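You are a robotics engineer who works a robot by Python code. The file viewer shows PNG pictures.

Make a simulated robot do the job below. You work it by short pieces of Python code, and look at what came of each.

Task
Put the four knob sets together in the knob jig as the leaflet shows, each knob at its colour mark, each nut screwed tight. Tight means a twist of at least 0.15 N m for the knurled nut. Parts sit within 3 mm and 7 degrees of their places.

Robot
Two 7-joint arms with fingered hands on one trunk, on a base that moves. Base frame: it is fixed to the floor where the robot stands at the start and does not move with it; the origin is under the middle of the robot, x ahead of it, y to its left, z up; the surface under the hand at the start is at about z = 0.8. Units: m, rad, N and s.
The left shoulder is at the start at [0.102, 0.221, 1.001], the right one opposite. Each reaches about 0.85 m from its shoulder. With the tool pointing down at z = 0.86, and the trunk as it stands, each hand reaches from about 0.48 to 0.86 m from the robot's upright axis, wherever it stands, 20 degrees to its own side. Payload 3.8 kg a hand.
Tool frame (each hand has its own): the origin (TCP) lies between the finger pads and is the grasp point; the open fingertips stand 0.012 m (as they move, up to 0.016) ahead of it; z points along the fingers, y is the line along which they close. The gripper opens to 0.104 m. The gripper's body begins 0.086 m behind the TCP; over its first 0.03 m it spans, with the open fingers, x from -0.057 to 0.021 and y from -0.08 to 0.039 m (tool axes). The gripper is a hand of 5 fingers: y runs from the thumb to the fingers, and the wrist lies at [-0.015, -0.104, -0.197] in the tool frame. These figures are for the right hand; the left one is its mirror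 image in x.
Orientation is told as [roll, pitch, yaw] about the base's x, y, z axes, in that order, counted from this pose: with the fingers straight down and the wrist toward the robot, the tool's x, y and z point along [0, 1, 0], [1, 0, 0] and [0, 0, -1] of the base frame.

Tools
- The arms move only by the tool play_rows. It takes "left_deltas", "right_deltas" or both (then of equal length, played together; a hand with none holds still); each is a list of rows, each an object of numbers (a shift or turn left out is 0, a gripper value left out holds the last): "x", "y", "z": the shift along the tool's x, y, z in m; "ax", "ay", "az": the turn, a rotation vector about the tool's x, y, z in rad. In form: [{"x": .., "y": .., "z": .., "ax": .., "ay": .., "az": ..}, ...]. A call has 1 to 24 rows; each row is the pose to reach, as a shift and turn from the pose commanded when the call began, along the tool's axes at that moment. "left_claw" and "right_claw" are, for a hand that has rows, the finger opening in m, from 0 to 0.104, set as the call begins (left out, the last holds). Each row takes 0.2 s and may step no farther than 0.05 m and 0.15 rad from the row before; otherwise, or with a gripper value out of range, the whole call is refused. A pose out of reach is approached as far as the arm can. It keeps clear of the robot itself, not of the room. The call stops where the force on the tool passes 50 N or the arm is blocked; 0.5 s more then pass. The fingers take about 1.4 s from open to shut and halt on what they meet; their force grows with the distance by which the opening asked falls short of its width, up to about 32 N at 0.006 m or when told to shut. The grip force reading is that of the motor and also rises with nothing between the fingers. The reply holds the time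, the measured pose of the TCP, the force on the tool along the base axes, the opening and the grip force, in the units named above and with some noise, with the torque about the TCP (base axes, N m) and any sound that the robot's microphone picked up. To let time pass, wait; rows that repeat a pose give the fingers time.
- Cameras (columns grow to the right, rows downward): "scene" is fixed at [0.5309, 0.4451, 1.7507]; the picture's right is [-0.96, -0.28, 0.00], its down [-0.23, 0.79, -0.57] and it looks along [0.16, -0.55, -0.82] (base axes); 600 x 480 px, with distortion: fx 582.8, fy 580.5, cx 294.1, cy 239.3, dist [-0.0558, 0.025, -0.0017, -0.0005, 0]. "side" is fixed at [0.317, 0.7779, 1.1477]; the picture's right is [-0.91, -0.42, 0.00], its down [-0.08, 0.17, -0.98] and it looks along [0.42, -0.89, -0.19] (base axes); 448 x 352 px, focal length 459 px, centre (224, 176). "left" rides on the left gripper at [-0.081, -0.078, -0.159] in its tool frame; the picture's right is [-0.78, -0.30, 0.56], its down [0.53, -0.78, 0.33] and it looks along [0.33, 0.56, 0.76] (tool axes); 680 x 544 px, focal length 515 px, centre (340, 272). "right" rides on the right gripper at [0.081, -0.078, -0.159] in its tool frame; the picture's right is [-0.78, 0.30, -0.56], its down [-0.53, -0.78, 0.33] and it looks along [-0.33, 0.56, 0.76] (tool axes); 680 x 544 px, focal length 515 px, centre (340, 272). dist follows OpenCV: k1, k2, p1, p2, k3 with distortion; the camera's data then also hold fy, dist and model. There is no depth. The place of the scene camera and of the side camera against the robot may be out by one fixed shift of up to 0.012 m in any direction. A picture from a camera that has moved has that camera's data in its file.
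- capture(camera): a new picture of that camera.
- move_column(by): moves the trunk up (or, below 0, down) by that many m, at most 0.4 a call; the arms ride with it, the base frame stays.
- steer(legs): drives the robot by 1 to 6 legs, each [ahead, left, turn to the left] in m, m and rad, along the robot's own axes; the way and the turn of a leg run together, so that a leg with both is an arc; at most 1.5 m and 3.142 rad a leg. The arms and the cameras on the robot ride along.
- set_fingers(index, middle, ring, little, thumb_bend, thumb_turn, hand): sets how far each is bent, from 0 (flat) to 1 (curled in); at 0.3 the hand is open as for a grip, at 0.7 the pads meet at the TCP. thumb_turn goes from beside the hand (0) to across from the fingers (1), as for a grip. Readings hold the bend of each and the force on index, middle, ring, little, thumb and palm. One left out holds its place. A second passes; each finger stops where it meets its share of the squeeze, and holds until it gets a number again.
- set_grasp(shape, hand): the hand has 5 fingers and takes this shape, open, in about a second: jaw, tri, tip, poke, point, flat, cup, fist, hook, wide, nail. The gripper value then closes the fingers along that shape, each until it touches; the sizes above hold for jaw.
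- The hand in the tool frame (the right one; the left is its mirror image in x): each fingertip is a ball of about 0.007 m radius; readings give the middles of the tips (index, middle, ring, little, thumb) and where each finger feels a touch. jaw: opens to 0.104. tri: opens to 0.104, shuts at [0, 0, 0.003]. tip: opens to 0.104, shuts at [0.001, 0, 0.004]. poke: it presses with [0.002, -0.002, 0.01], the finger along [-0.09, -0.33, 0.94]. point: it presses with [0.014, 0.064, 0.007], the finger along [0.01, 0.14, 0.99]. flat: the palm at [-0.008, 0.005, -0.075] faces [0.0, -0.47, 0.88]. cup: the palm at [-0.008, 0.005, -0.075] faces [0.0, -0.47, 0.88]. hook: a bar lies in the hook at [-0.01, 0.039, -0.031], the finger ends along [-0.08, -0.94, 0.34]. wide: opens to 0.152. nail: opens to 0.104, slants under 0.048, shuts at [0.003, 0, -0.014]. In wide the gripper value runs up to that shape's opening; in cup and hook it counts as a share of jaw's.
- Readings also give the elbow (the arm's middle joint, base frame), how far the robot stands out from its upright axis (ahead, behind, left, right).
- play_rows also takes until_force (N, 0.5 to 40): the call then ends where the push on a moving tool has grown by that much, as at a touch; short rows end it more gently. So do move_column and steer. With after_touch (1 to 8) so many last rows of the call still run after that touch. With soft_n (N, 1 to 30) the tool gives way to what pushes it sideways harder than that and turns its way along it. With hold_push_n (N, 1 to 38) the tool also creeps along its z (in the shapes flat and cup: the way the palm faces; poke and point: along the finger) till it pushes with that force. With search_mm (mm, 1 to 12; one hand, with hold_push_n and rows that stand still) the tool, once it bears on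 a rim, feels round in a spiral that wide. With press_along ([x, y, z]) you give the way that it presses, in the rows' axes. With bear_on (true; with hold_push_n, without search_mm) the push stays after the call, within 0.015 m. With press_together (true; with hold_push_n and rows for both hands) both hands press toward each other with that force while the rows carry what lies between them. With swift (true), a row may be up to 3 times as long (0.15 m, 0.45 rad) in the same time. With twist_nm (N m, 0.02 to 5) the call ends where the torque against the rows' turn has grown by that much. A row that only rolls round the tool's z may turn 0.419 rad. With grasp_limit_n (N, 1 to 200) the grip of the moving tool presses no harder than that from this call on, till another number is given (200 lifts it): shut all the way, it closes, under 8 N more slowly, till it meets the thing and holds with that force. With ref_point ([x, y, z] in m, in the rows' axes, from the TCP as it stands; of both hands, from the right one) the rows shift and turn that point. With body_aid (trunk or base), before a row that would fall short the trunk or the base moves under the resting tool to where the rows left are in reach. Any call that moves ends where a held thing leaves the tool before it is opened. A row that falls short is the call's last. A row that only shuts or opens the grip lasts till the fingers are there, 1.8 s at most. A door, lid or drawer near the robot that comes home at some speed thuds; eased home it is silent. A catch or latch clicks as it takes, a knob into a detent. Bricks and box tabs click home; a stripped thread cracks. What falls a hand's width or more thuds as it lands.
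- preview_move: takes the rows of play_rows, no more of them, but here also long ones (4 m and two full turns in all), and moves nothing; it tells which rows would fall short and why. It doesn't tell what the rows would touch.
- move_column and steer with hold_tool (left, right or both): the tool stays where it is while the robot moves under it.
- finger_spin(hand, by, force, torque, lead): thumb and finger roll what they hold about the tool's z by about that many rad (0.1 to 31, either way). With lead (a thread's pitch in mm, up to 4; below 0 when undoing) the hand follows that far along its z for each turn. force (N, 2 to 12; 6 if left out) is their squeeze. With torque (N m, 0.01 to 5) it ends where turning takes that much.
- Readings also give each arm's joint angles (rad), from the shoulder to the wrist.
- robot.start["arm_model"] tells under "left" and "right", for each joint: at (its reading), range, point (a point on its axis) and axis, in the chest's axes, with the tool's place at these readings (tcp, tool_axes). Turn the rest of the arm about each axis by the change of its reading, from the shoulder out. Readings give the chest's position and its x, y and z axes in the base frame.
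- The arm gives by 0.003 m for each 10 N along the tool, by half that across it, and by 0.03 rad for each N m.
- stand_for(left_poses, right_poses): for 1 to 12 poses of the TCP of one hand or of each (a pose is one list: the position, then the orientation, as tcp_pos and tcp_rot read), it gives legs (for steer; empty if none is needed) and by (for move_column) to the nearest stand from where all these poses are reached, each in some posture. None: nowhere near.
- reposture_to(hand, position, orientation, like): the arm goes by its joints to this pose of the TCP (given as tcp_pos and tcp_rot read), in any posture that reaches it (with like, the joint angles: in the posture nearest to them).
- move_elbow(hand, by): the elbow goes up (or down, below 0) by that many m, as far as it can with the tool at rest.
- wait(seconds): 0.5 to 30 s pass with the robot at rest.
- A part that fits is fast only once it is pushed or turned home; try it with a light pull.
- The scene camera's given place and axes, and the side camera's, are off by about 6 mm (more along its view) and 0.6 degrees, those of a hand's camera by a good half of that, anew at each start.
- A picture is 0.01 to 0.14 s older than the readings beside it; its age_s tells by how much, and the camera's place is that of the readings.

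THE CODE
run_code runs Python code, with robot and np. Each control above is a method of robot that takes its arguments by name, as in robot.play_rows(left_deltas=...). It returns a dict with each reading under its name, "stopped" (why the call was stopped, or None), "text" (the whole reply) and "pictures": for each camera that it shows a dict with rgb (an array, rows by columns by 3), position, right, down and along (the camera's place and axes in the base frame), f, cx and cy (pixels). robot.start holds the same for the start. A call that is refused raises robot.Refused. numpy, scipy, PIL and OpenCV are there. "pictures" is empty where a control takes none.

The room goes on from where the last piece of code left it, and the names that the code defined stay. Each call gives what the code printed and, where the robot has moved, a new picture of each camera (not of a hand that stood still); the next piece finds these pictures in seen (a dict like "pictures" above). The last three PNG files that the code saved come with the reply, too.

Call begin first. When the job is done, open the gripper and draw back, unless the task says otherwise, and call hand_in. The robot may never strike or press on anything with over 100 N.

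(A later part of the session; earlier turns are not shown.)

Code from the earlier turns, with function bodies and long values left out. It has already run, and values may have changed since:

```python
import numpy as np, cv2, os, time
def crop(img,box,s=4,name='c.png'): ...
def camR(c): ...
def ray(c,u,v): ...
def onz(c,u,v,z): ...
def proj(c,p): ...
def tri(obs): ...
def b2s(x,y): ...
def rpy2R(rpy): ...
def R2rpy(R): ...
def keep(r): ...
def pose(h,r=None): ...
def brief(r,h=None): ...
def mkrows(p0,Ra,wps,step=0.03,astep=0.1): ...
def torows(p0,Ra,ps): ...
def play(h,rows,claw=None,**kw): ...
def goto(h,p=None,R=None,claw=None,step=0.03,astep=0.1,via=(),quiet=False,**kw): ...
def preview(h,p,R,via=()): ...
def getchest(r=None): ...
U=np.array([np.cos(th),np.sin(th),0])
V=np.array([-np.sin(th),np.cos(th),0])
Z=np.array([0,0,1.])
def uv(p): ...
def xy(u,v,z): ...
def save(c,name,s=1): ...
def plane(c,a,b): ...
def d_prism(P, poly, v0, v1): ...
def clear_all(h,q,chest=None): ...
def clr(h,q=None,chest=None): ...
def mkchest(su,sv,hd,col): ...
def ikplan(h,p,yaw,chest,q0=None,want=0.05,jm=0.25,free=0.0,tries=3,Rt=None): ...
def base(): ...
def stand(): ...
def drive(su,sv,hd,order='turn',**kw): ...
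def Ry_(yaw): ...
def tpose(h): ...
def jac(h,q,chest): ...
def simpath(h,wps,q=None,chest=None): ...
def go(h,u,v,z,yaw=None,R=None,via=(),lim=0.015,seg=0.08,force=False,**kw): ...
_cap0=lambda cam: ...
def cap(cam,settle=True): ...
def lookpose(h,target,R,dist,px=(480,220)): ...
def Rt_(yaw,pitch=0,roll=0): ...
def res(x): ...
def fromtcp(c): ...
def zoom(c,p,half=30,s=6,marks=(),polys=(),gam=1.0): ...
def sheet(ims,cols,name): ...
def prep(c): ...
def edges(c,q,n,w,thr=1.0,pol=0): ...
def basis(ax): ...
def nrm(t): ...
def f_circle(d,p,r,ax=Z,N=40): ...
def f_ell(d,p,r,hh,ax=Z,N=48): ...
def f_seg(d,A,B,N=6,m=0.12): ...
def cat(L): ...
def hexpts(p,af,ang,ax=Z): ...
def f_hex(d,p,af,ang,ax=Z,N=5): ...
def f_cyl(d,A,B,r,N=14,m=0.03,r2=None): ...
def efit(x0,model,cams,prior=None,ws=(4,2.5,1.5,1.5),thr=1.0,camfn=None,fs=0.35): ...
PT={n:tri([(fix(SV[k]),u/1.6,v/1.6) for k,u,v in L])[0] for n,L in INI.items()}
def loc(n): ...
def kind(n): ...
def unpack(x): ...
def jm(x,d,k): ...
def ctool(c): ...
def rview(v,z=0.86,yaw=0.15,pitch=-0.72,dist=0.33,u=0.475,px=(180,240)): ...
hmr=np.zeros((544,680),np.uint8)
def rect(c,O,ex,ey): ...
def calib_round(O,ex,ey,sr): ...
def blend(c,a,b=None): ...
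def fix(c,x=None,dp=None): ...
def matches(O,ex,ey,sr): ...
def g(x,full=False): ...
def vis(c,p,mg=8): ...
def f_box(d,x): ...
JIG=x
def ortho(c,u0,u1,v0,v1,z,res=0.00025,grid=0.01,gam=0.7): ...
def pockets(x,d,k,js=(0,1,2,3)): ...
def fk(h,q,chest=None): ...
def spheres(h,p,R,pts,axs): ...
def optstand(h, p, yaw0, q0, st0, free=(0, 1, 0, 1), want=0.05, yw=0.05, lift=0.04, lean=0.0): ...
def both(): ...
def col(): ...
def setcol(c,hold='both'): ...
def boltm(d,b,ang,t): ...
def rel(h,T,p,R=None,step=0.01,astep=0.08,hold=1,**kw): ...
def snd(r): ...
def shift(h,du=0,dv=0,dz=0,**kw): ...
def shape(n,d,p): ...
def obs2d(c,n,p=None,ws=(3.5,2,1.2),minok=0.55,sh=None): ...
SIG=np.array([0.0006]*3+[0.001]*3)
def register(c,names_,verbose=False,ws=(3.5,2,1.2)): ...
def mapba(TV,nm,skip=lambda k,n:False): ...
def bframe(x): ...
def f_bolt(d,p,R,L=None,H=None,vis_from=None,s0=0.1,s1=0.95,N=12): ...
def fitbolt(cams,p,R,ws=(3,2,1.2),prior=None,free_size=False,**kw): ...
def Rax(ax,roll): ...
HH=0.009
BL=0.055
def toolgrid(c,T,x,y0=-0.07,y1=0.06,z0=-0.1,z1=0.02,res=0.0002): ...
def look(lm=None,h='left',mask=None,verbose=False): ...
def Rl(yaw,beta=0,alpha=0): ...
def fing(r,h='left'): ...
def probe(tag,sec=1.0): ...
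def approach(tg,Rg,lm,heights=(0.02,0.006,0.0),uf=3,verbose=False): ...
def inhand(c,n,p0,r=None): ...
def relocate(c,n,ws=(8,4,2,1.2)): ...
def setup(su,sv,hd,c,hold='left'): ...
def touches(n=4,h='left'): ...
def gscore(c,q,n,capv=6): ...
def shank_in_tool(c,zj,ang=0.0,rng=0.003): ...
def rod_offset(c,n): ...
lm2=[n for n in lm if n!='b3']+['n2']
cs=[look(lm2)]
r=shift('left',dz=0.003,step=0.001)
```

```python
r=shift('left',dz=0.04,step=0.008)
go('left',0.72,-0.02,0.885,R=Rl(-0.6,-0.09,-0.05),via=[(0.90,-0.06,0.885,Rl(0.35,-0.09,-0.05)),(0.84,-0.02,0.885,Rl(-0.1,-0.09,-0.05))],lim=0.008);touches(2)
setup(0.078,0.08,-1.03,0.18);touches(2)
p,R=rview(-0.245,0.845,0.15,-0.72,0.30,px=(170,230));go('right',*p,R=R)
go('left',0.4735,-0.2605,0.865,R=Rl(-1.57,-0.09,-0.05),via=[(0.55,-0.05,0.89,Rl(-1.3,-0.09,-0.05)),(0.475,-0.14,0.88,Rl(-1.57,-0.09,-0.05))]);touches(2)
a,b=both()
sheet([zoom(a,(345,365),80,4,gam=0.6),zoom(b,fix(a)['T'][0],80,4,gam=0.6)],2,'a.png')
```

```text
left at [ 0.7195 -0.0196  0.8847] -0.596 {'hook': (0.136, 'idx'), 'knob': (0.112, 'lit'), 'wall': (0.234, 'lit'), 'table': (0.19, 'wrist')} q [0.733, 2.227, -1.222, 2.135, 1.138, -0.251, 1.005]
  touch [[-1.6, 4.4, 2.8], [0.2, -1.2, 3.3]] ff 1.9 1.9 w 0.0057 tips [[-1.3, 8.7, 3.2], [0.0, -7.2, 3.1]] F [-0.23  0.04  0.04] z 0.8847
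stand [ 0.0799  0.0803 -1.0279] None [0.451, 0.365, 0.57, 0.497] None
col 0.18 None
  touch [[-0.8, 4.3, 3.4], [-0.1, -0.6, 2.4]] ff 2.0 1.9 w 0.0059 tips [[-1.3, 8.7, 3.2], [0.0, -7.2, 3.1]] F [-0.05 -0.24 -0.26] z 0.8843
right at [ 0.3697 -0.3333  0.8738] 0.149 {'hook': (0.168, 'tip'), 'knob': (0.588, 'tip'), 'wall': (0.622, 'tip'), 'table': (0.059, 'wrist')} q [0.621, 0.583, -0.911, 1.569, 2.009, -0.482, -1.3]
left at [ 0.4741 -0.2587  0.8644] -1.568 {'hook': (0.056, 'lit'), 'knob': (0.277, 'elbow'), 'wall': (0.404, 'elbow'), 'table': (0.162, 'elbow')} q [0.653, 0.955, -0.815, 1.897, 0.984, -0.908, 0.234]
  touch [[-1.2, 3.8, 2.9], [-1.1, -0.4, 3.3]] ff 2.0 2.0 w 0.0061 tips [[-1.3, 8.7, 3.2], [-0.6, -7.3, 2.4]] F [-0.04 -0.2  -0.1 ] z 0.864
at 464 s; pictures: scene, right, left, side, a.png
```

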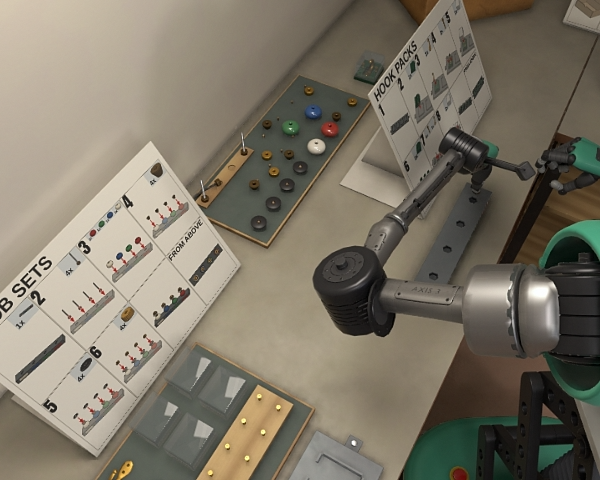

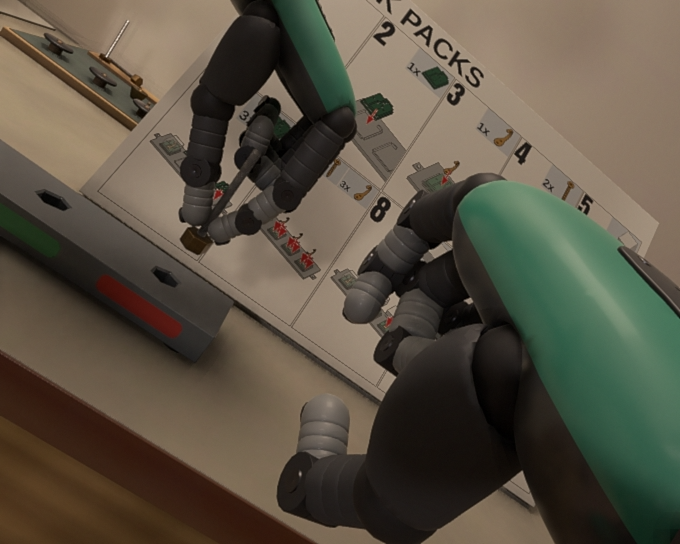

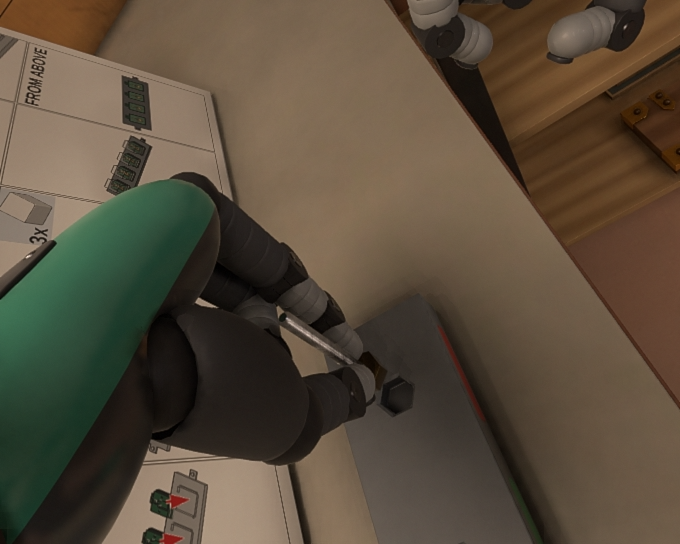

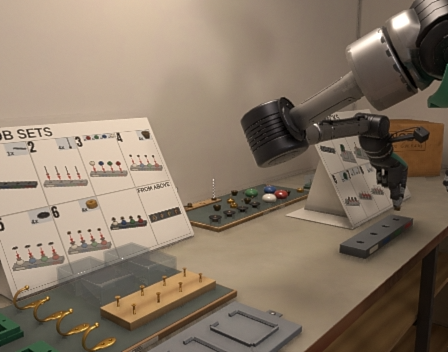

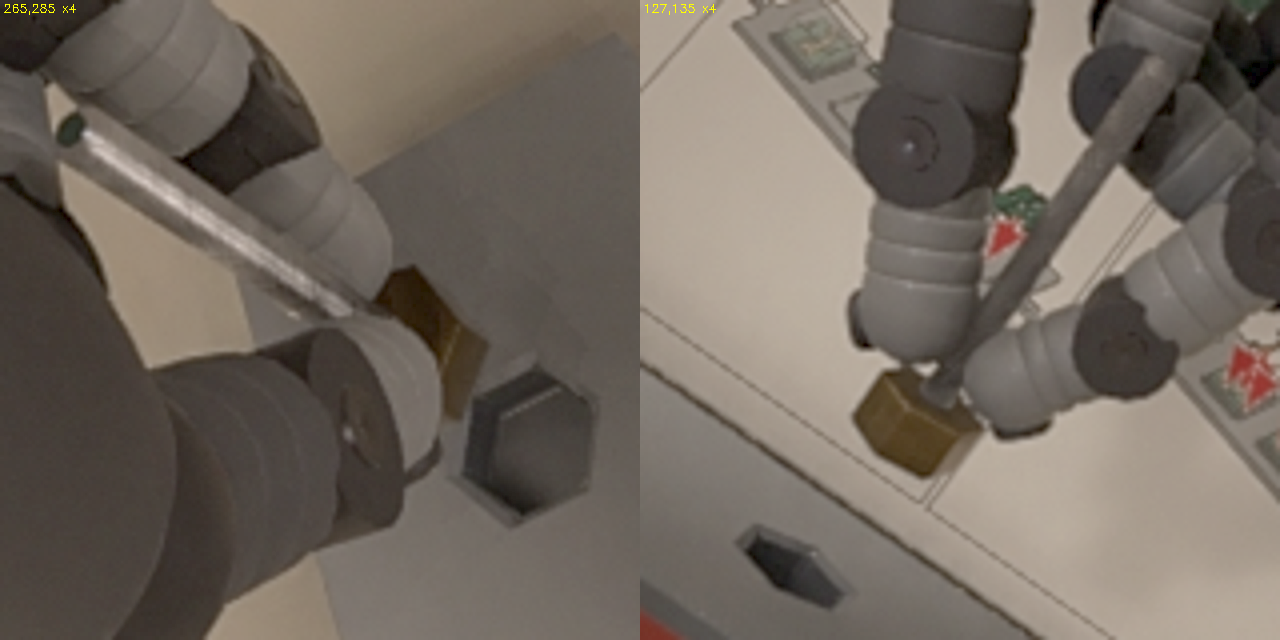

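```python
def f_jig(d):
    L=[f_box(d,JIG)]+[f_hex(d,PT[f'j{j}'],0.0168,-0.004,N=4) for j in JP];return cat(L)
JP=[1,2,3,4]
hm3=np.zeros((544,680),np.uint8)
cv2.fillPoly(hm3,[np.array([(0,280),(100,195),(180,165),(215,180),(300,235),(345,300),(368,340),(390,372),(380,405),(330,445),(290,475),(150,460),(100,544),(0,544)],np.int32)],1)
def regjig(c,verbose=True,ws=(3,2,1.2)):
    x,info,sd=efit(c.get('dp',np.zeros(6)),lambda x,d,k:f_jig(d),[c],camfn=lambda x,c,k:fix(c,None,x),prior=lambda x:0.3*x/SIG,ws=ws,thr=0.8)
    c['dp']=x
    if verbose:print('  reg',c['cam'],np.round(x*1000,1),info)
def stereo(reg=True,verbose=True):
    a,b=both();a['mask']=hm3>0;b['mask']=hmr>0
    if reg: regjig(a,verbose);regjig(b,verbose)
    return a,b
def nomask(c):
    prep(c);d=dict(c);d['mask']=None;return d
a['mask']=hm3>0;b['mask']=hmr>0;regjig(a);regjig(b)
tp_,e=tri([(fix(a),265+70/4,285+129/4),(fix(b),127+(1158-640)/4,135+62/4)]);print(uv(tp_),e)
T=fix(a)['T'];pin=T[0]+T[1]@np.array([-0.001,0.0015,0.0032]);ax=(tp_-pin)/np.linalg.norm(tp_-pin);print(uv(ax),np.linalg.norm(tp_-pin))
def fit_held_bolt(a,b,p,ax,rolls):
    best=None
    for roll in rolls:
        pp,R,info,dh=fitbolt([nomask(a),nomask(b)],p,Rax(ax,roll),ws=(2.5,1.5,1.0),s0=0.3);sc=0
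        for c in (a,b):
            q,n=f_bolt(fix(c),pp,R,s0=0.3);e,ok=edges(nomask(c),q,n,1.2);sc+=(ok&(np.abs(((e-q)*n).sum(1))<0.5)).mean()
        if best is None or sc>best[0]:best=(sc,pp,R,info)
    return best
def hexang(R):
    a=np.arctan2(R[:,0]@V,R[:,0]@U);return (a+np.pi/6)%(np.pi/3)-np.pi/6
sc,p,R,info=fit_held_bolt(a,b,tp_-ax*BL,ax,np.arange(6)*np.pi/18);print(sc,uv(p),uv(R[:,2]),hexang(R),info)
def showb(a,b,p,R,name='a.png'):
    sheet([zoom(a,(345,365),80,4,gam=0.6,polys=[f_bolt(fix(a),p,R,s0=0.3)[0],f_jig(fix(a))[0]],marks=[p+R[:,2]*BL]),zoom(b,p+Z*0.008,64,5,gam=0.6,polys=[f_bolt(fix(b),p,R,s0=0.3)[0],f_jig(fix(b))[0]],marks=[p+R[:,2]*BL])],2,name)
showb(a,b,p,R)
```

```text
reg left [-0.6 -0.7  0.2  0.2 -0.2  0.2] [(33, 172, 0.38)]
  reg right [ 0.9 -0.3 -1.1  0.2  0.1 -0.3] [(80, 172, 0.19)]
[ 0.4705 -0.2611  0.9082] [array([1.7095, 2.0703]), array([ 1.6208, -0.0986])]
[-0.0421  0.0027  0.9991] 0.046755068022865796
1.126984126984127 [ 0.4729 -0.2623  0.853 ] [-0.0483  0.0207  0.9986] -0.2080635304826285 [(41, 63, 0.18), (60, 63, 0.41)]
at 464 s; pictures: a.png
```

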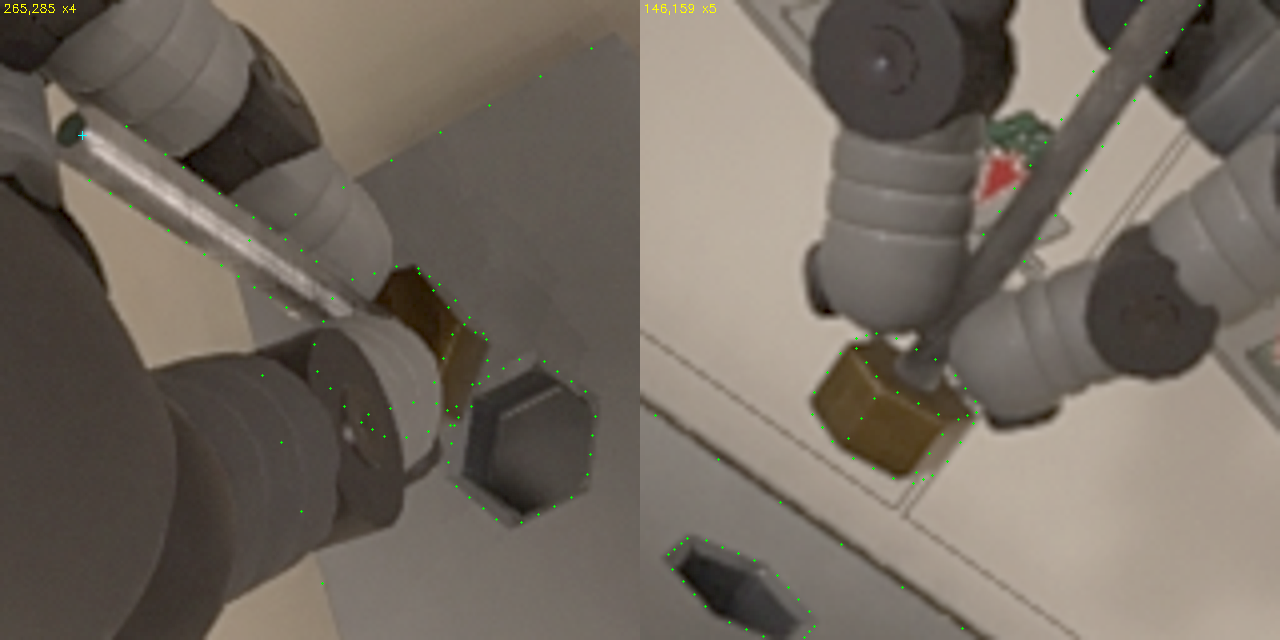

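```python
def align_rot(R,ang):
    ax=R[:,2];v=np.cross(ax,Z);dR=cv2.Rodrigues(v/ max(np.linalg.norm(v),1e-9)*np.arcsin(np.linalg.norm(v)))[0]
    if ang is not None: dR=cv2.Rodrigues(Z*(ang-hexang(dR@R)))[0]@dR
    return dR
def move_part(T,p,dR,ptarget,**kw):
    """move the left tool so that the held part's point p goes to ptarget, turned by dR"""
    return rel('left',T,ptarget+dR@(T[0]-p),dR@T[1],**kw)
def carry(T0,T1,p,R):
    M=T1[1]@T0[1].T;return T1[0]+M@(p-T0[0]),M@R
BL=0.0555
T=fix(a)['T'];dR=align_rot(R,-0.004)
r=move_part(T,p,dR,PT['j4']+Z*(HH+0.005),step=0.005,astep=0.05)
a,b=stereo();p,R=carry(T,fix(a)['T'],p,R);T=fix(a)['T']
sc,p,R,info=fit_held_bolt(a,b,p,R[:,2],[-0.1,0,0.1]);print(sc,np.round(uv(p-PT['j4'])*1000,1),uv(R[:,2]),hexang(R),info)
showb(a,b,p,R);sheet([zoom(a,p-Z*0.008,28,10,gam=0.5),zoom(b,p-Z*0.008,28,10,gam=0.5)],2,'b.png')
```

```text
reg left [-0.2  0.5  0.5 -0.3 -0.   1. ] [(25, 172, 0.29)]
  reg right [ 1.2 -0.2 -1.1 -0.6  0.3 -0.1] [(80, 172, 0.22)]
1.2748538011695907 [ 1.1  0.8 14.7] [ 0.0017 -0.0119  0.9999] 0.03644135836127882 [(45, 63, 0.23), (57, 57, 0.34)]
at 466 s; pictures: scene, left, side, a.png, b.png
```

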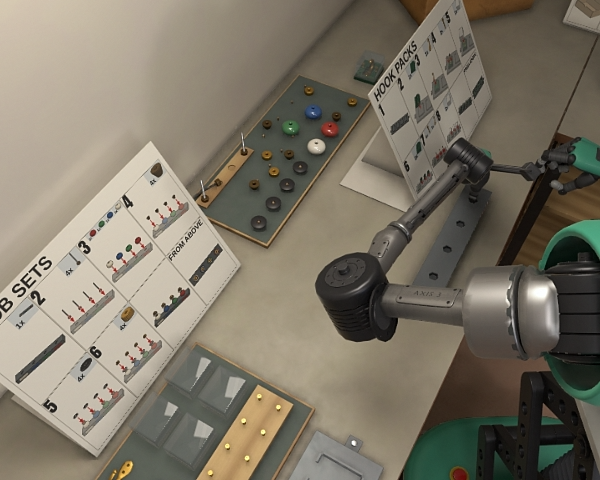

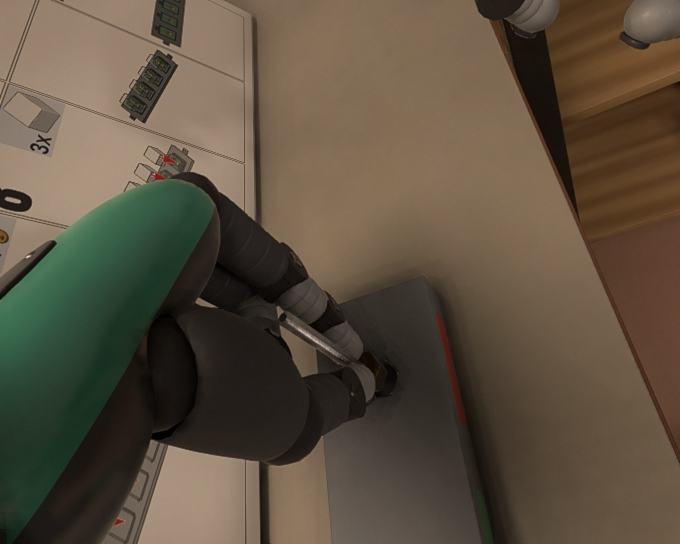

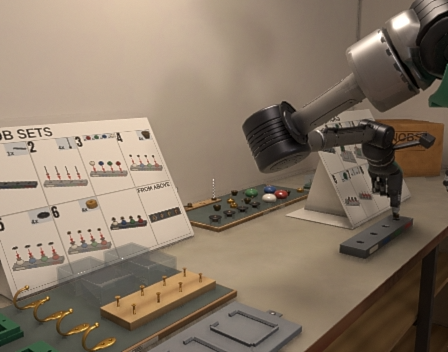

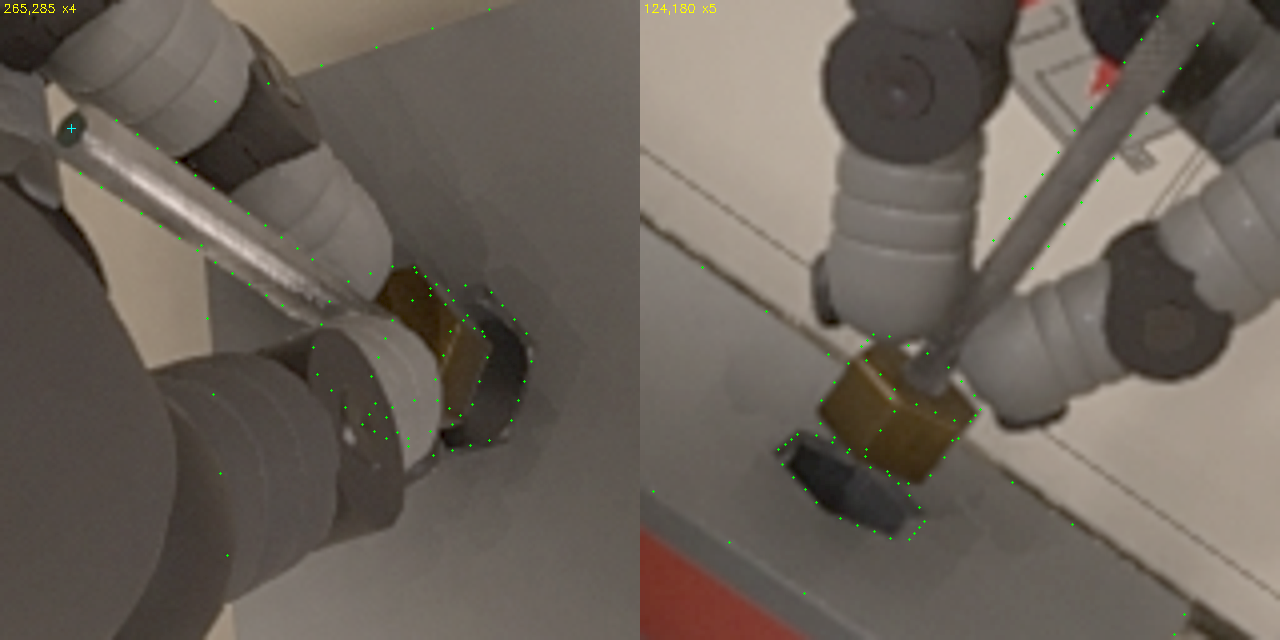

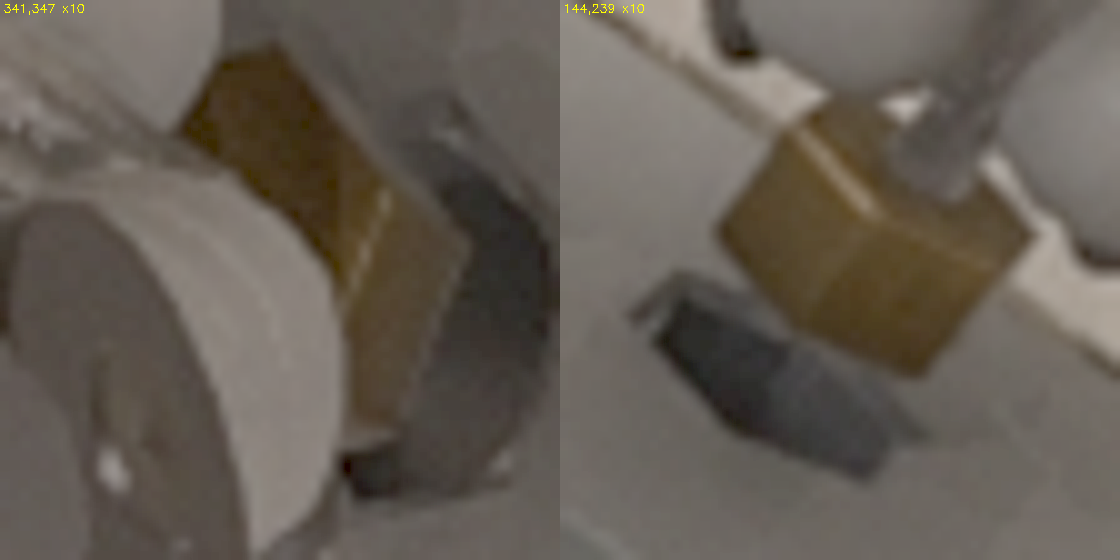

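```python
def step_bolt(T,p,R,j,hgt,**kw):
    dR=align_rot(R,-0.004);r=move_part(T,p,dR,PT[j]+Z*(HH+hgt),step=0.002,astep=0.05,**kw)
    a,b=stereo(verbose=False);p,R=carry(T,fix(a)['T'],p,R);T=fix(a)['T']
    sc,p,R,info=fit_held_bolt(a,b,p,R[:,2],[hexang(R)]);print(round(sc,2),np.round(uv(p-PT[j])*1000-[0,0,HH*1000],1),uv(R[:,2]),round(hexang(R),3),info)
    return T,p,R,a,b
for i in range(3):
    T,p,R,a,b=step_bolt(T,p,R,'j4',0.0015)
    if np.linalg.norm((p-PT['j4'])[:2])<0.0006:break
if np.linalg.norm((p-PT['j4'])[:2])<0.0008:
    T,p,R,a,b=step_bolt(T,p,R,'j4',-0.004,until_force=1.0);touches(2)
showb(a,b,p,R)
```

```text
1.02 [ 0.8 -0.2  0.8] [ 0.     -0.0008  1.    ] -0.008 [(46, 63, 0.31), (56, 63, 0.44)]
1.02 [-0.6 -0.3  2.4] [0.0028 0.0057 1.    ] -0.003 [(45, 63, 0.26), (56, 63, 0.35)]
1.14 [-0.7  0.4  1.2] [0.0004 0.0029 1.    ] -0.024 [(49, 63, 0.26), (54, 63, 0.31)]
0.9 [-0.1 -0.1 -5.3] [-0.0082 -0.0045  1.    ] 0.024 [(40, 63, 0.23), (45, 57, 0.48)]
  touch [[-1.4, 4.5, 2.9], [-0.6, -0.8, 2.6]] ff 2.0 2.0 w 0.0061 tips [[-1.3, 8.7, 3.2], [-0.6, -7.3, 2.4]] F [-0.34  0.24 -0.11] z 0.8365
at 472 s; pictures: scene, left, side, a.png
```

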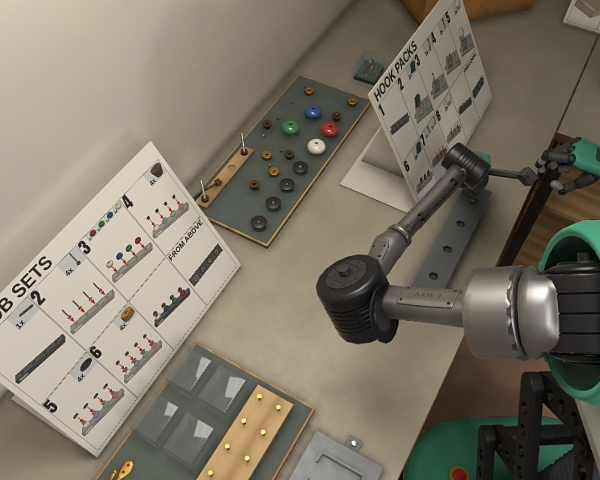

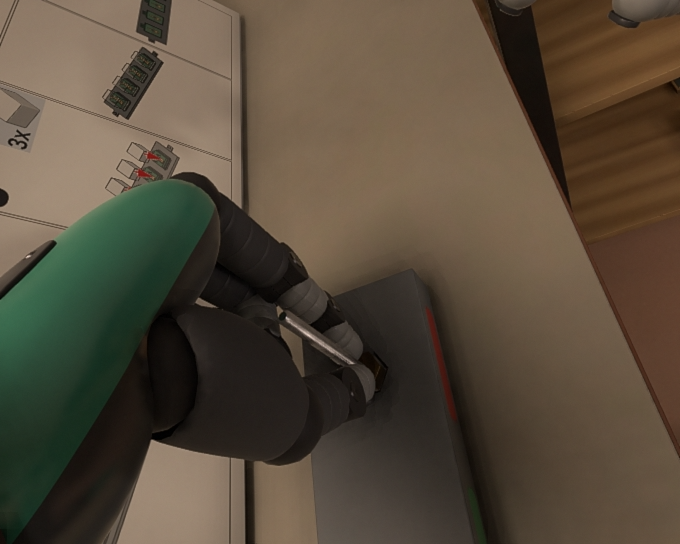

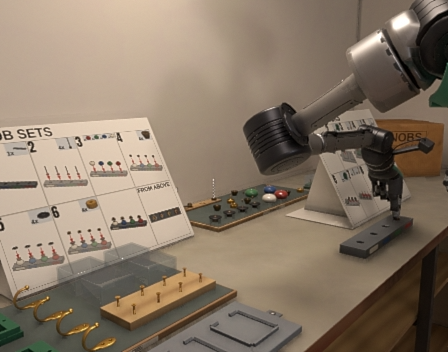

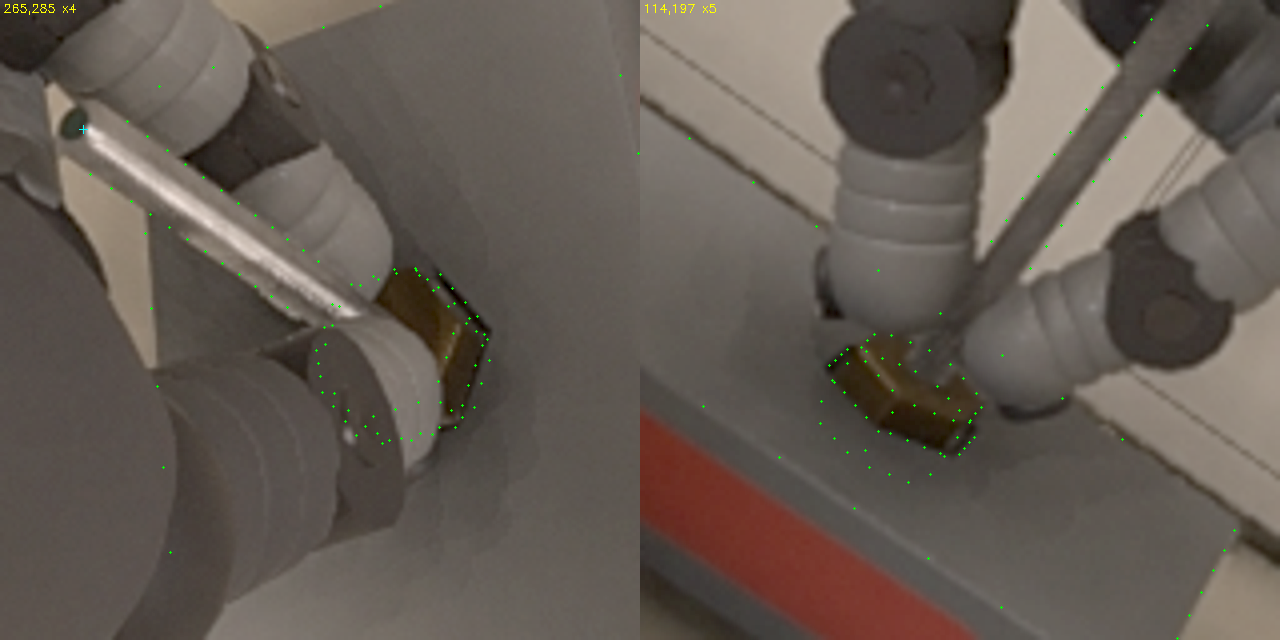

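```python
import time, inspect
r=shift('left',dz=-0.004,step=0.001,until_force=1.0);brief(r,'left')
a,b=stereo(verbose=False);p,R=carry(T,fix(a)['T'],p,R);T=fix(a)['T']
print(np.round(uv(p-PT['j4'])*1000-[0,0,HH*1000],1))
touches(2)
showb(a,b,p,R)
```

```text
left t 473.1 p [0.3969, -0.3671, 0.8321] rot [-0.134, -0.035, -1.628] F [0.1, 0.3, 0.0] M [-0.03, -0.02, -0.01] w 0.0061 gf 3.7 stop None
[ 0.2 -0.3 -8.2]
  touch [[-0.4, 4.0, 2.8], [-0.8, -1.0, 3.5]] ff 1.9 2.1 w 0.0061 tips [[-1.3, 8.7, 3.2], [-0.6, -7.3, 2.4]] F [ 0.05  0.55 -0.05] z 0.8322
at 475 s; pictures: scene, left, side, a.png
```

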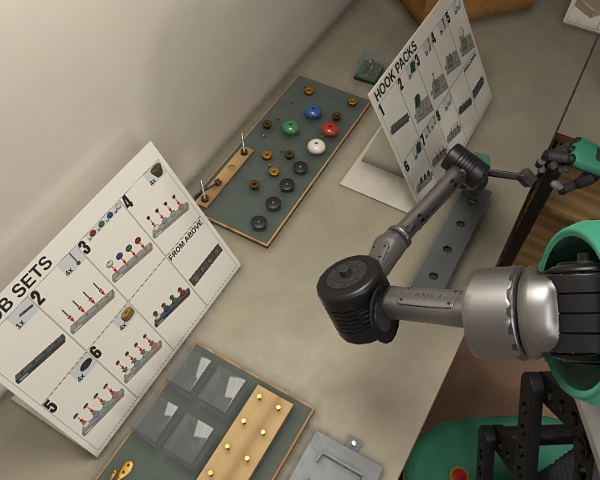

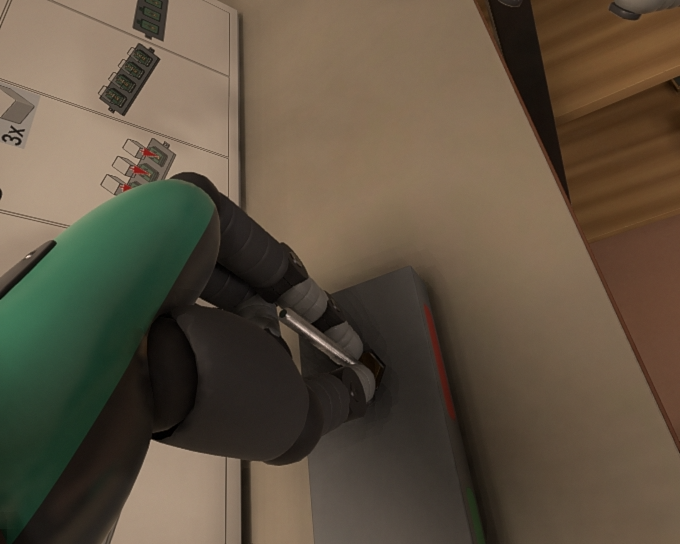

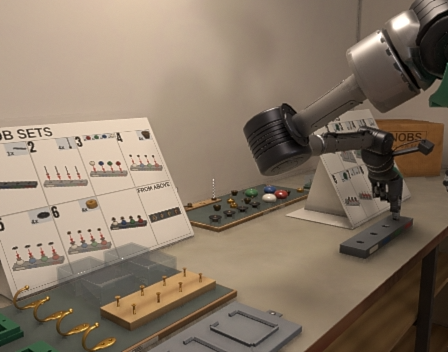

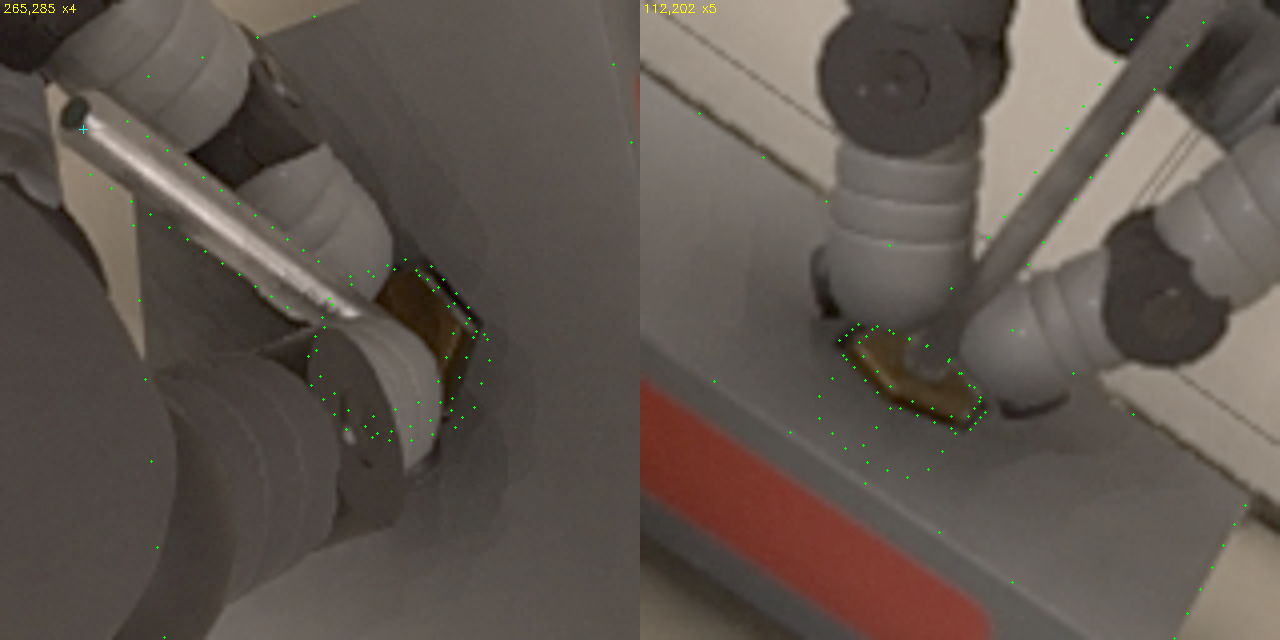

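```python
r=play('left',[{}]*3,claw=0.02);brief(r,'left');snd(r)
a,b=stereo(verbose=False)
showb(a,b,p,R,'a.png')
r=shift('left',dz=0.03,step=0.005,until_force=2);brief(r,'left')
r=shift('left',dz=0.04,step=0.008,until_force=2);brief(r,'left')
a,b=stereo(verbose=False)
sc,p,R,info=fit_held_bolt(a,b,p,R[:,2],[hexang(R)]);print(round(sc,2),np.round(uv(p-PT['j4'])*1000,1),uv(R[:,2]),round(hexang(R),3),info)
sheet([zoom(a,p+Z*0.025,80,4,gam=0.6,polys=[f_bolt(fix(a),p,R,s0=0.3)[0],f_jig(fix(a))[0]],marks=[p+R[:,2]*BL]),zoom(b,p+Z*0.025,80,4,gam=0.6,polys=[f_bolt(fix(b),p,R,s0=0.3)[0],f_jig(fix(b))[0]],marks=[p+R[:,2]*BL])],2,'b.png')
```

```text
left t 476.5 p [0.397, -0.3673, 0.8319] rot [-0.134, -0.035, -1.628] F [-0.8, -0.1, 0.6] M [-0.01, -0.01, 0.01] w 0.019 gf 0.1 stop None
left t 478.6 p [0.397, -0.3668, 0.8639] rot [-0.134, -0.035, -1.628] F [0.3, -0.2, 0.5] M [-0.01, 0.02, 0.0] w 0.0191 gf 0.1 stop None
left t 480.7 p [0.3957, -0.3675, 0.902] rot [-0.134, -0.035, -1.628] F [-0.2, 0.0, -0.2] M [-0.02, -0.05, 0.01] w 0.0191 gf 0.0 stop None
1.14 [-0.2 -0.2  0.9] [-0.0012  0.0063  1.    ] -0.002 [(52, 63, 0.23), (46, 63, 0.31)]
at 481 s; pictures: scene, left, side, a.png, b.png
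```

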